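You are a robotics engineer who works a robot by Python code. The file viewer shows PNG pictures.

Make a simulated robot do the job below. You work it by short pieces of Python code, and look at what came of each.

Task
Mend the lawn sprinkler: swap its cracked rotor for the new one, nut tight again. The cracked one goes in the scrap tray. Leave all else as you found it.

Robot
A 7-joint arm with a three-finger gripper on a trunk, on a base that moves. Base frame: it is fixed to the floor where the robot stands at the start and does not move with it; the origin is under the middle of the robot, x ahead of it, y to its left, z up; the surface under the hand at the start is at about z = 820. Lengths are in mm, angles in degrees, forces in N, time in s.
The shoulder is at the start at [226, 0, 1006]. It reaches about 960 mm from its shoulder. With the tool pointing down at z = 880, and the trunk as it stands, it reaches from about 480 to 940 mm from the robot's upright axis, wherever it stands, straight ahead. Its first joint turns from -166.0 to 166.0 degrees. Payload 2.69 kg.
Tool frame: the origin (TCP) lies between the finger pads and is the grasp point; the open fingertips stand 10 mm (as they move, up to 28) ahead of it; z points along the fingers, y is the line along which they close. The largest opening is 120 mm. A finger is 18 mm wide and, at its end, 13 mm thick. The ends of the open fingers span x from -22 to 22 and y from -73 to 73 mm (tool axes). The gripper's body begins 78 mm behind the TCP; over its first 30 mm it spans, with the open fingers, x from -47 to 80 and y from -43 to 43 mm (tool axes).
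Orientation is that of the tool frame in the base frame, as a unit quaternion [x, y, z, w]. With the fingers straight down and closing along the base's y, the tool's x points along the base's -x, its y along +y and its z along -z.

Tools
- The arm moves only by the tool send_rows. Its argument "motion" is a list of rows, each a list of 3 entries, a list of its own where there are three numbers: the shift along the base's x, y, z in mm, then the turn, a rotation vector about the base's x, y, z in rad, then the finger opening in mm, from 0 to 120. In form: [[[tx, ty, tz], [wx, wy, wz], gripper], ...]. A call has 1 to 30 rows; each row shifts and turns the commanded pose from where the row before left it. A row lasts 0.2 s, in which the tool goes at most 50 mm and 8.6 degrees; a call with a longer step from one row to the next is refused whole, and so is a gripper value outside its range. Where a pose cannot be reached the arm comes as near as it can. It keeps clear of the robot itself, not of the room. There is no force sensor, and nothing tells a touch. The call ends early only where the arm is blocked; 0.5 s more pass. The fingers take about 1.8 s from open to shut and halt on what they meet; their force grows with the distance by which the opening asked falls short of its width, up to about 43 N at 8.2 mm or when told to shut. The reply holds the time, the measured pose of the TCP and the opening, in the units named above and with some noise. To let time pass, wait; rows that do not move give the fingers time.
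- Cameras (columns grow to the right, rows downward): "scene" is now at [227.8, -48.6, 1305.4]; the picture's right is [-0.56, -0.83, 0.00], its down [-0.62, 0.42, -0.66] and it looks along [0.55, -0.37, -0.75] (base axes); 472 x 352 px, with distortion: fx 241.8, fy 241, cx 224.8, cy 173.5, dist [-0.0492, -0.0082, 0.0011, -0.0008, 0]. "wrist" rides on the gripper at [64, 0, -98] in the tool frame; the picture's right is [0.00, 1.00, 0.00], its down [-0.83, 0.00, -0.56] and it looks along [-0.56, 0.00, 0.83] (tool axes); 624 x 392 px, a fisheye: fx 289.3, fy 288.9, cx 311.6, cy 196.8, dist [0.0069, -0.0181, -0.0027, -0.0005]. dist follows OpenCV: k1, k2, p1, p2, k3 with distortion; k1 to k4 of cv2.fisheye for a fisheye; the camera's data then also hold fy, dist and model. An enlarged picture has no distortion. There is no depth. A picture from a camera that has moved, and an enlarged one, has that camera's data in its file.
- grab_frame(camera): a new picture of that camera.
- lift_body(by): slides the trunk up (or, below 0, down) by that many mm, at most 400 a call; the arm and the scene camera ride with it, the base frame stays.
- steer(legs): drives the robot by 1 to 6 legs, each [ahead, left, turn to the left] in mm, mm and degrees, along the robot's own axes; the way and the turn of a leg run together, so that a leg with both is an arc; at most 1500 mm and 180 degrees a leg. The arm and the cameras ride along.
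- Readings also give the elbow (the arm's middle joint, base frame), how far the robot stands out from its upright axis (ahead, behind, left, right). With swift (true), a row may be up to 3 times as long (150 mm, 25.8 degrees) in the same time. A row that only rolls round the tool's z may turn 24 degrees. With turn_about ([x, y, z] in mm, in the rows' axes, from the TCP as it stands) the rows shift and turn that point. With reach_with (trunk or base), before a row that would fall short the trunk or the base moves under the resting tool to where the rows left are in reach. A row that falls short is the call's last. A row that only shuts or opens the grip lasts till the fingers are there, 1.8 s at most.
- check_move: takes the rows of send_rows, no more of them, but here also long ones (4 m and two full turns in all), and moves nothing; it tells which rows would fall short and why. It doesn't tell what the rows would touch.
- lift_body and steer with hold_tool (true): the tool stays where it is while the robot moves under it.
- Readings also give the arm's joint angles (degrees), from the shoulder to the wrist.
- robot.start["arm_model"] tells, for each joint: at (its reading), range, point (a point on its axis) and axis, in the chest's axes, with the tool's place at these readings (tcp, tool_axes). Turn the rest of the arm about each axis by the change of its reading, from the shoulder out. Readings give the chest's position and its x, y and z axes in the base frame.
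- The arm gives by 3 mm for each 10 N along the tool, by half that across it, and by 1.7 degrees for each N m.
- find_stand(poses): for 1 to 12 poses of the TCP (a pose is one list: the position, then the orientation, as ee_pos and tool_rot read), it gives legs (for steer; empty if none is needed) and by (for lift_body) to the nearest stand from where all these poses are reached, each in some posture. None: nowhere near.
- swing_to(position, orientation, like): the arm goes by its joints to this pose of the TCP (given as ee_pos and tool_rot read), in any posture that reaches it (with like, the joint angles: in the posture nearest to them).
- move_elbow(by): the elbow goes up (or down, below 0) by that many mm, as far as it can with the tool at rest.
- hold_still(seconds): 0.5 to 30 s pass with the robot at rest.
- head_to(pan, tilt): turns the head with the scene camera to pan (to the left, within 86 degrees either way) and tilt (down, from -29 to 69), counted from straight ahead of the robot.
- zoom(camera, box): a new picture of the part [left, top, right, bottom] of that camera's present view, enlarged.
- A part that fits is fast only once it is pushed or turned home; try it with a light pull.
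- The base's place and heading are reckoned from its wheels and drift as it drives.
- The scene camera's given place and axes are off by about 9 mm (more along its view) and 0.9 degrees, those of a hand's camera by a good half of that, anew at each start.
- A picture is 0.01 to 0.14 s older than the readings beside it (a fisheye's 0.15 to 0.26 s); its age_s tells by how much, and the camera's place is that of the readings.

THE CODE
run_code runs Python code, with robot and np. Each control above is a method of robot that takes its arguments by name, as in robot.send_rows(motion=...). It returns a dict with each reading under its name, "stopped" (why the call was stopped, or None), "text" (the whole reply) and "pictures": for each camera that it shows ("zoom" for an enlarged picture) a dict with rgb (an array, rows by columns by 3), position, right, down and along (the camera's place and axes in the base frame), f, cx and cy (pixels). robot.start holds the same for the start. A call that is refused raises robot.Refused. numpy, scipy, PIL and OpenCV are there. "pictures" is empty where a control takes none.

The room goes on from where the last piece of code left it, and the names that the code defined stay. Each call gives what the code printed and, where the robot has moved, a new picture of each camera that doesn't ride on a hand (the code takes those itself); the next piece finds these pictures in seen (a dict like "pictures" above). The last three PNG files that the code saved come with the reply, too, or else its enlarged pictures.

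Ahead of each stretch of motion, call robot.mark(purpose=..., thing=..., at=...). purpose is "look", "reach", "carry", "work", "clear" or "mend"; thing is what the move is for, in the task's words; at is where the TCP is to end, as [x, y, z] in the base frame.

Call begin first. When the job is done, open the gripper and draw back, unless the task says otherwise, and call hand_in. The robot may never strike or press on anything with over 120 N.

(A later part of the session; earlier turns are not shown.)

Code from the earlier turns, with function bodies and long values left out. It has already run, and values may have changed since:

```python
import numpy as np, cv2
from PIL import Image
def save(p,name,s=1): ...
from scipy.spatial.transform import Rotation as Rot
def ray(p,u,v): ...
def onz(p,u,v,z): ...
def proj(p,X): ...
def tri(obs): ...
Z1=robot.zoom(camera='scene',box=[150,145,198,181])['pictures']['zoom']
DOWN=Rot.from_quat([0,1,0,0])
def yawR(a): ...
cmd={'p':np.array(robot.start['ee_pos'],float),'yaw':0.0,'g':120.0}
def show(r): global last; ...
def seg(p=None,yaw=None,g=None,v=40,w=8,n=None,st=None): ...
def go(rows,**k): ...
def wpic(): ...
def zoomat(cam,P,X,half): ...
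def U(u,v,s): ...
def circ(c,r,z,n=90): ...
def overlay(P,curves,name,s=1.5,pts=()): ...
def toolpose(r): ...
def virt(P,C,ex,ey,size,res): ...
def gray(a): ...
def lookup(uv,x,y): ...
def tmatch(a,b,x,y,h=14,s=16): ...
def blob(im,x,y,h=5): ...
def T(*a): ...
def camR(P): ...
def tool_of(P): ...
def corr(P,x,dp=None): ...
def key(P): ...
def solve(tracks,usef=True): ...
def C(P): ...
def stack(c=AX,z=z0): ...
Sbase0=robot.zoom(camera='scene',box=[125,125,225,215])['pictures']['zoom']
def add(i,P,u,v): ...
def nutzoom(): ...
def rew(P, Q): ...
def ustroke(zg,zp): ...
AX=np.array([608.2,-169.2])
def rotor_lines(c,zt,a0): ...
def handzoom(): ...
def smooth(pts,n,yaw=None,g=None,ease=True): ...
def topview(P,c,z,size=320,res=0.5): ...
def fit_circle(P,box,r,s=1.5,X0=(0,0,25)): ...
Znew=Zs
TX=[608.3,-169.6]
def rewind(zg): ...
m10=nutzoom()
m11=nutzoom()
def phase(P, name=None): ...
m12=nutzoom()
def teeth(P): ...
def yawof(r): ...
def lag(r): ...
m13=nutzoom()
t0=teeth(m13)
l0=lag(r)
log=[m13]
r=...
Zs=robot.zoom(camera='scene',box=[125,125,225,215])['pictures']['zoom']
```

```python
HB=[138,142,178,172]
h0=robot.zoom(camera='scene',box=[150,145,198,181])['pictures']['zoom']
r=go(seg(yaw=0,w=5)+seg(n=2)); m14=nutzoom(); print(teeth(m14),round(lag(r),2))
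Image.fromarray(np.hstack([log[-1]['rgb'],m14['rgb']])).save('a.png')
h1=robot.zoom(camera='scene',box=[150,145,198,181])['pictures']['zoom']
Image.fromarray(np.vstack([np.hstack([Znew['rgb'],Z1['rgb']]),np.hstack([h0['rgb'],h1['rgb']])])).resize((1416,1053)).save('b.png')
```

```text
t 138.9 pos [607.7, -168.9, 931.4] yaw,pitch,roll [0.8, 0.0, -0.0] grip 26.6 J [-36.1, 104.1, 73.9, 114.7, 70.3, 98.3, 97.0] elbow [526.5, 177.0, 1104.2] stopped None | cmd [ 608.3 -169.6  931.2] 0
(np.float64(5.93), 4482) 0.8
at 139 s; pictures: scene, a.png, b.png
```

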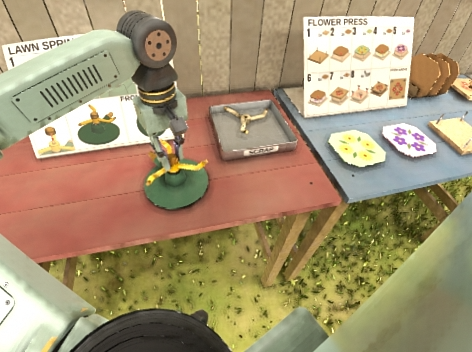

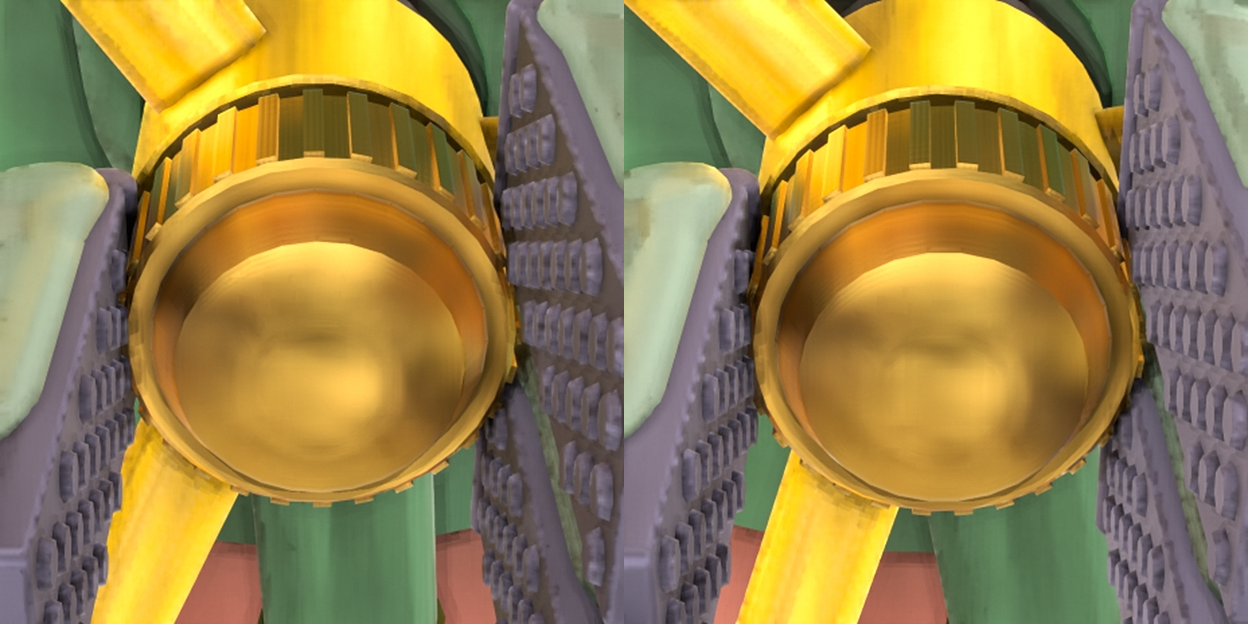

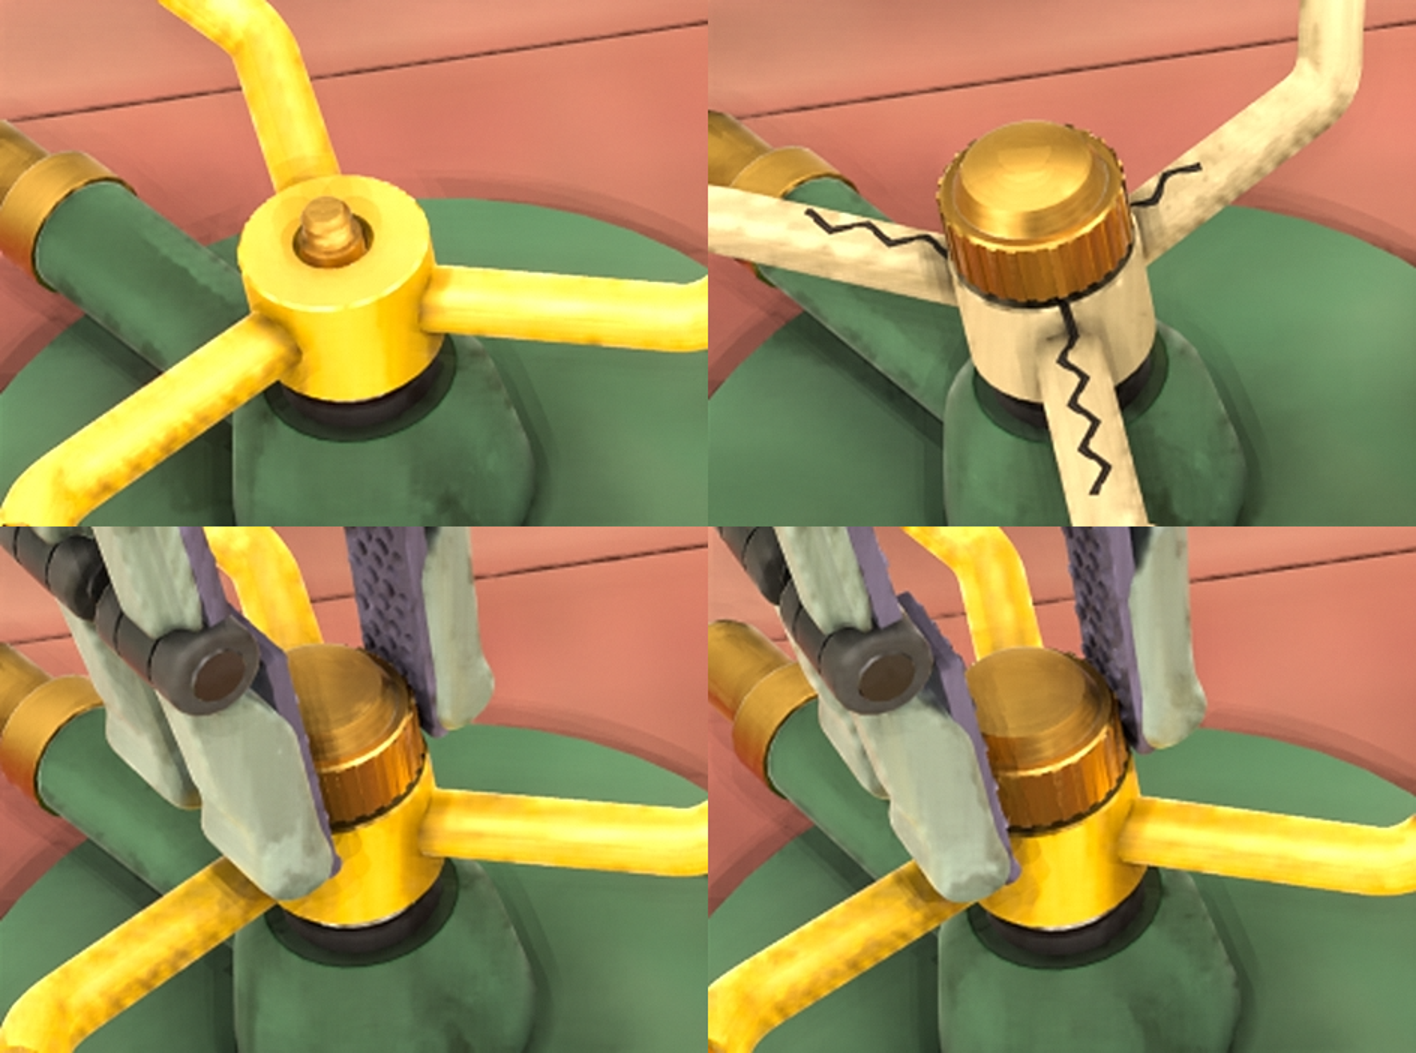

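```python
robot.mark(purpose='clear',thing='nut',at=[545,-200,1040])
r=go(seg(g=48,n=1)+seg(n=1)+seg([*TX,950],n=1)+smooth([[604,-171,985],[575,-186,1025],[545,-200,1040]],4,g=90)+seg(n=2))
Wf=wpic(); save(Wf,'a.png',1.5)
Zs=robot.zoom(camera='scene',box=[150,145,198,181])['pictures']['zoom']; Image.fromarray(np.hstack([Z1['rgb'],Zs['rgb']])).resize((1416,526)).save('b.png')
Zf=zoomat('wrist',C(Wf),[*AX,900],35); save(Zf,'c.png',1.3)
```

```text
max step 36.8 0.0
t 142.0 pos [546.2, -198.9, 1040.6] yaw,pitch,roll [0.23, -0.11, -0.11] grip 90.1 J [-32.5, 114.6, 62.1, 111.4, 56.1, 104.0, 90.3] elbow [509.9, 148.1, 1170.7] stopped None | cmd [ 545. -200. 1040.] 0
at 142 s; pictures: scene, a.png, b.png, c.png
```

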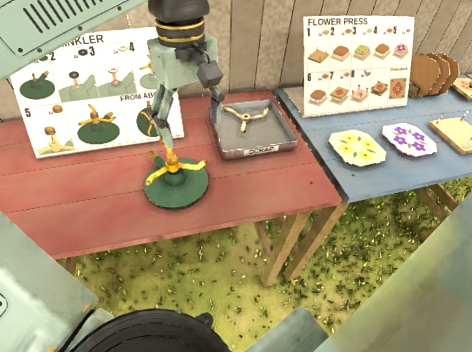

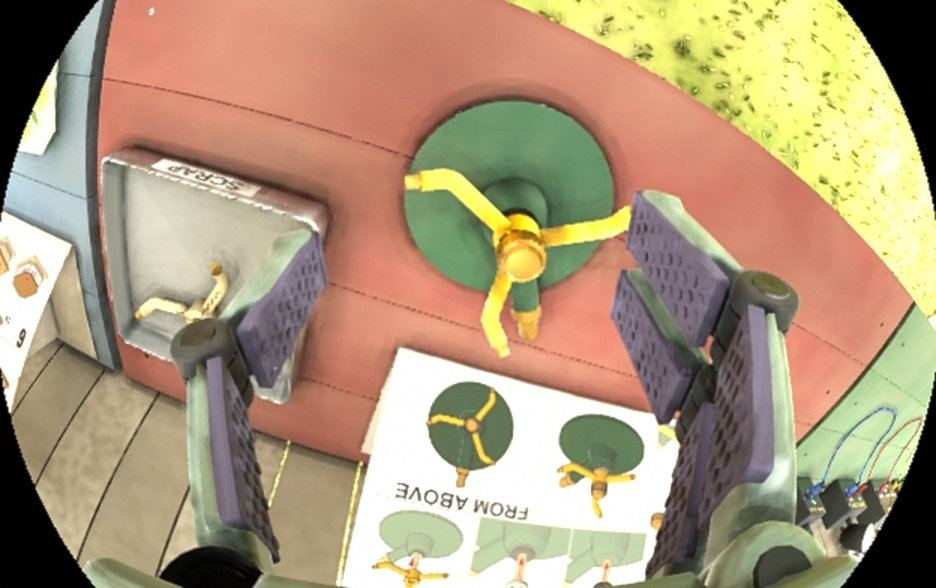

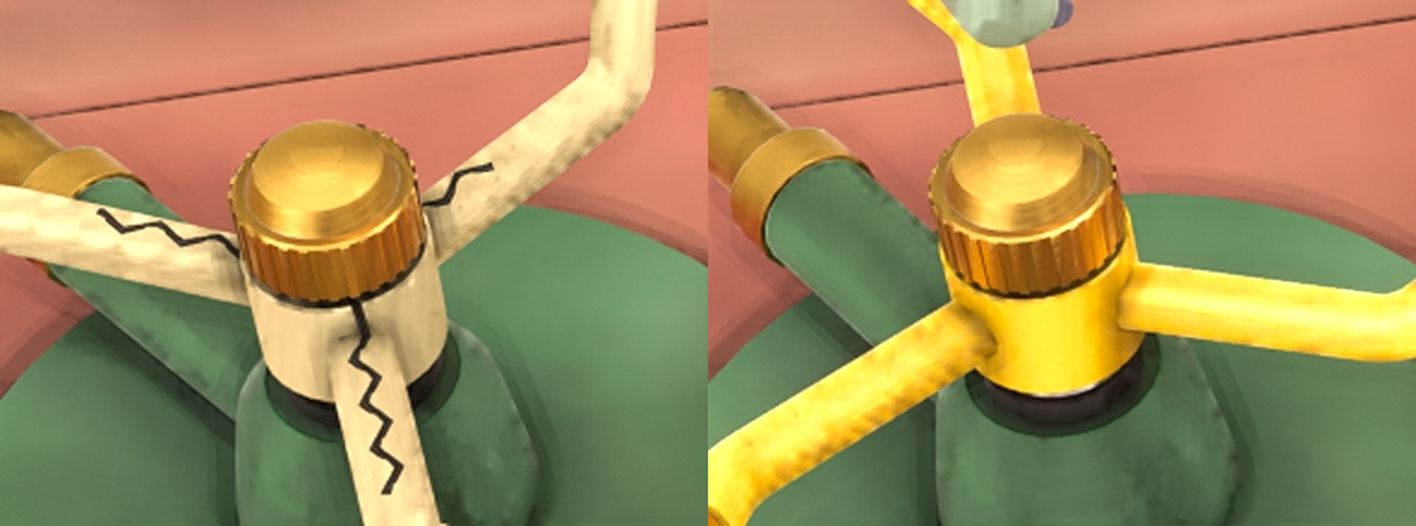

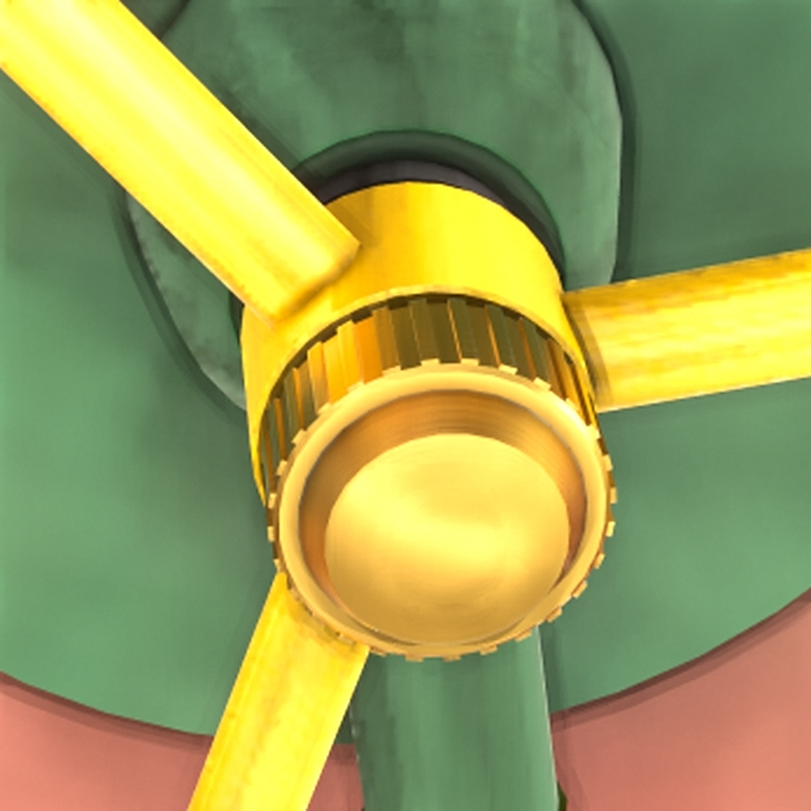

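Request:
hand_in()

```text
Handed in.
```

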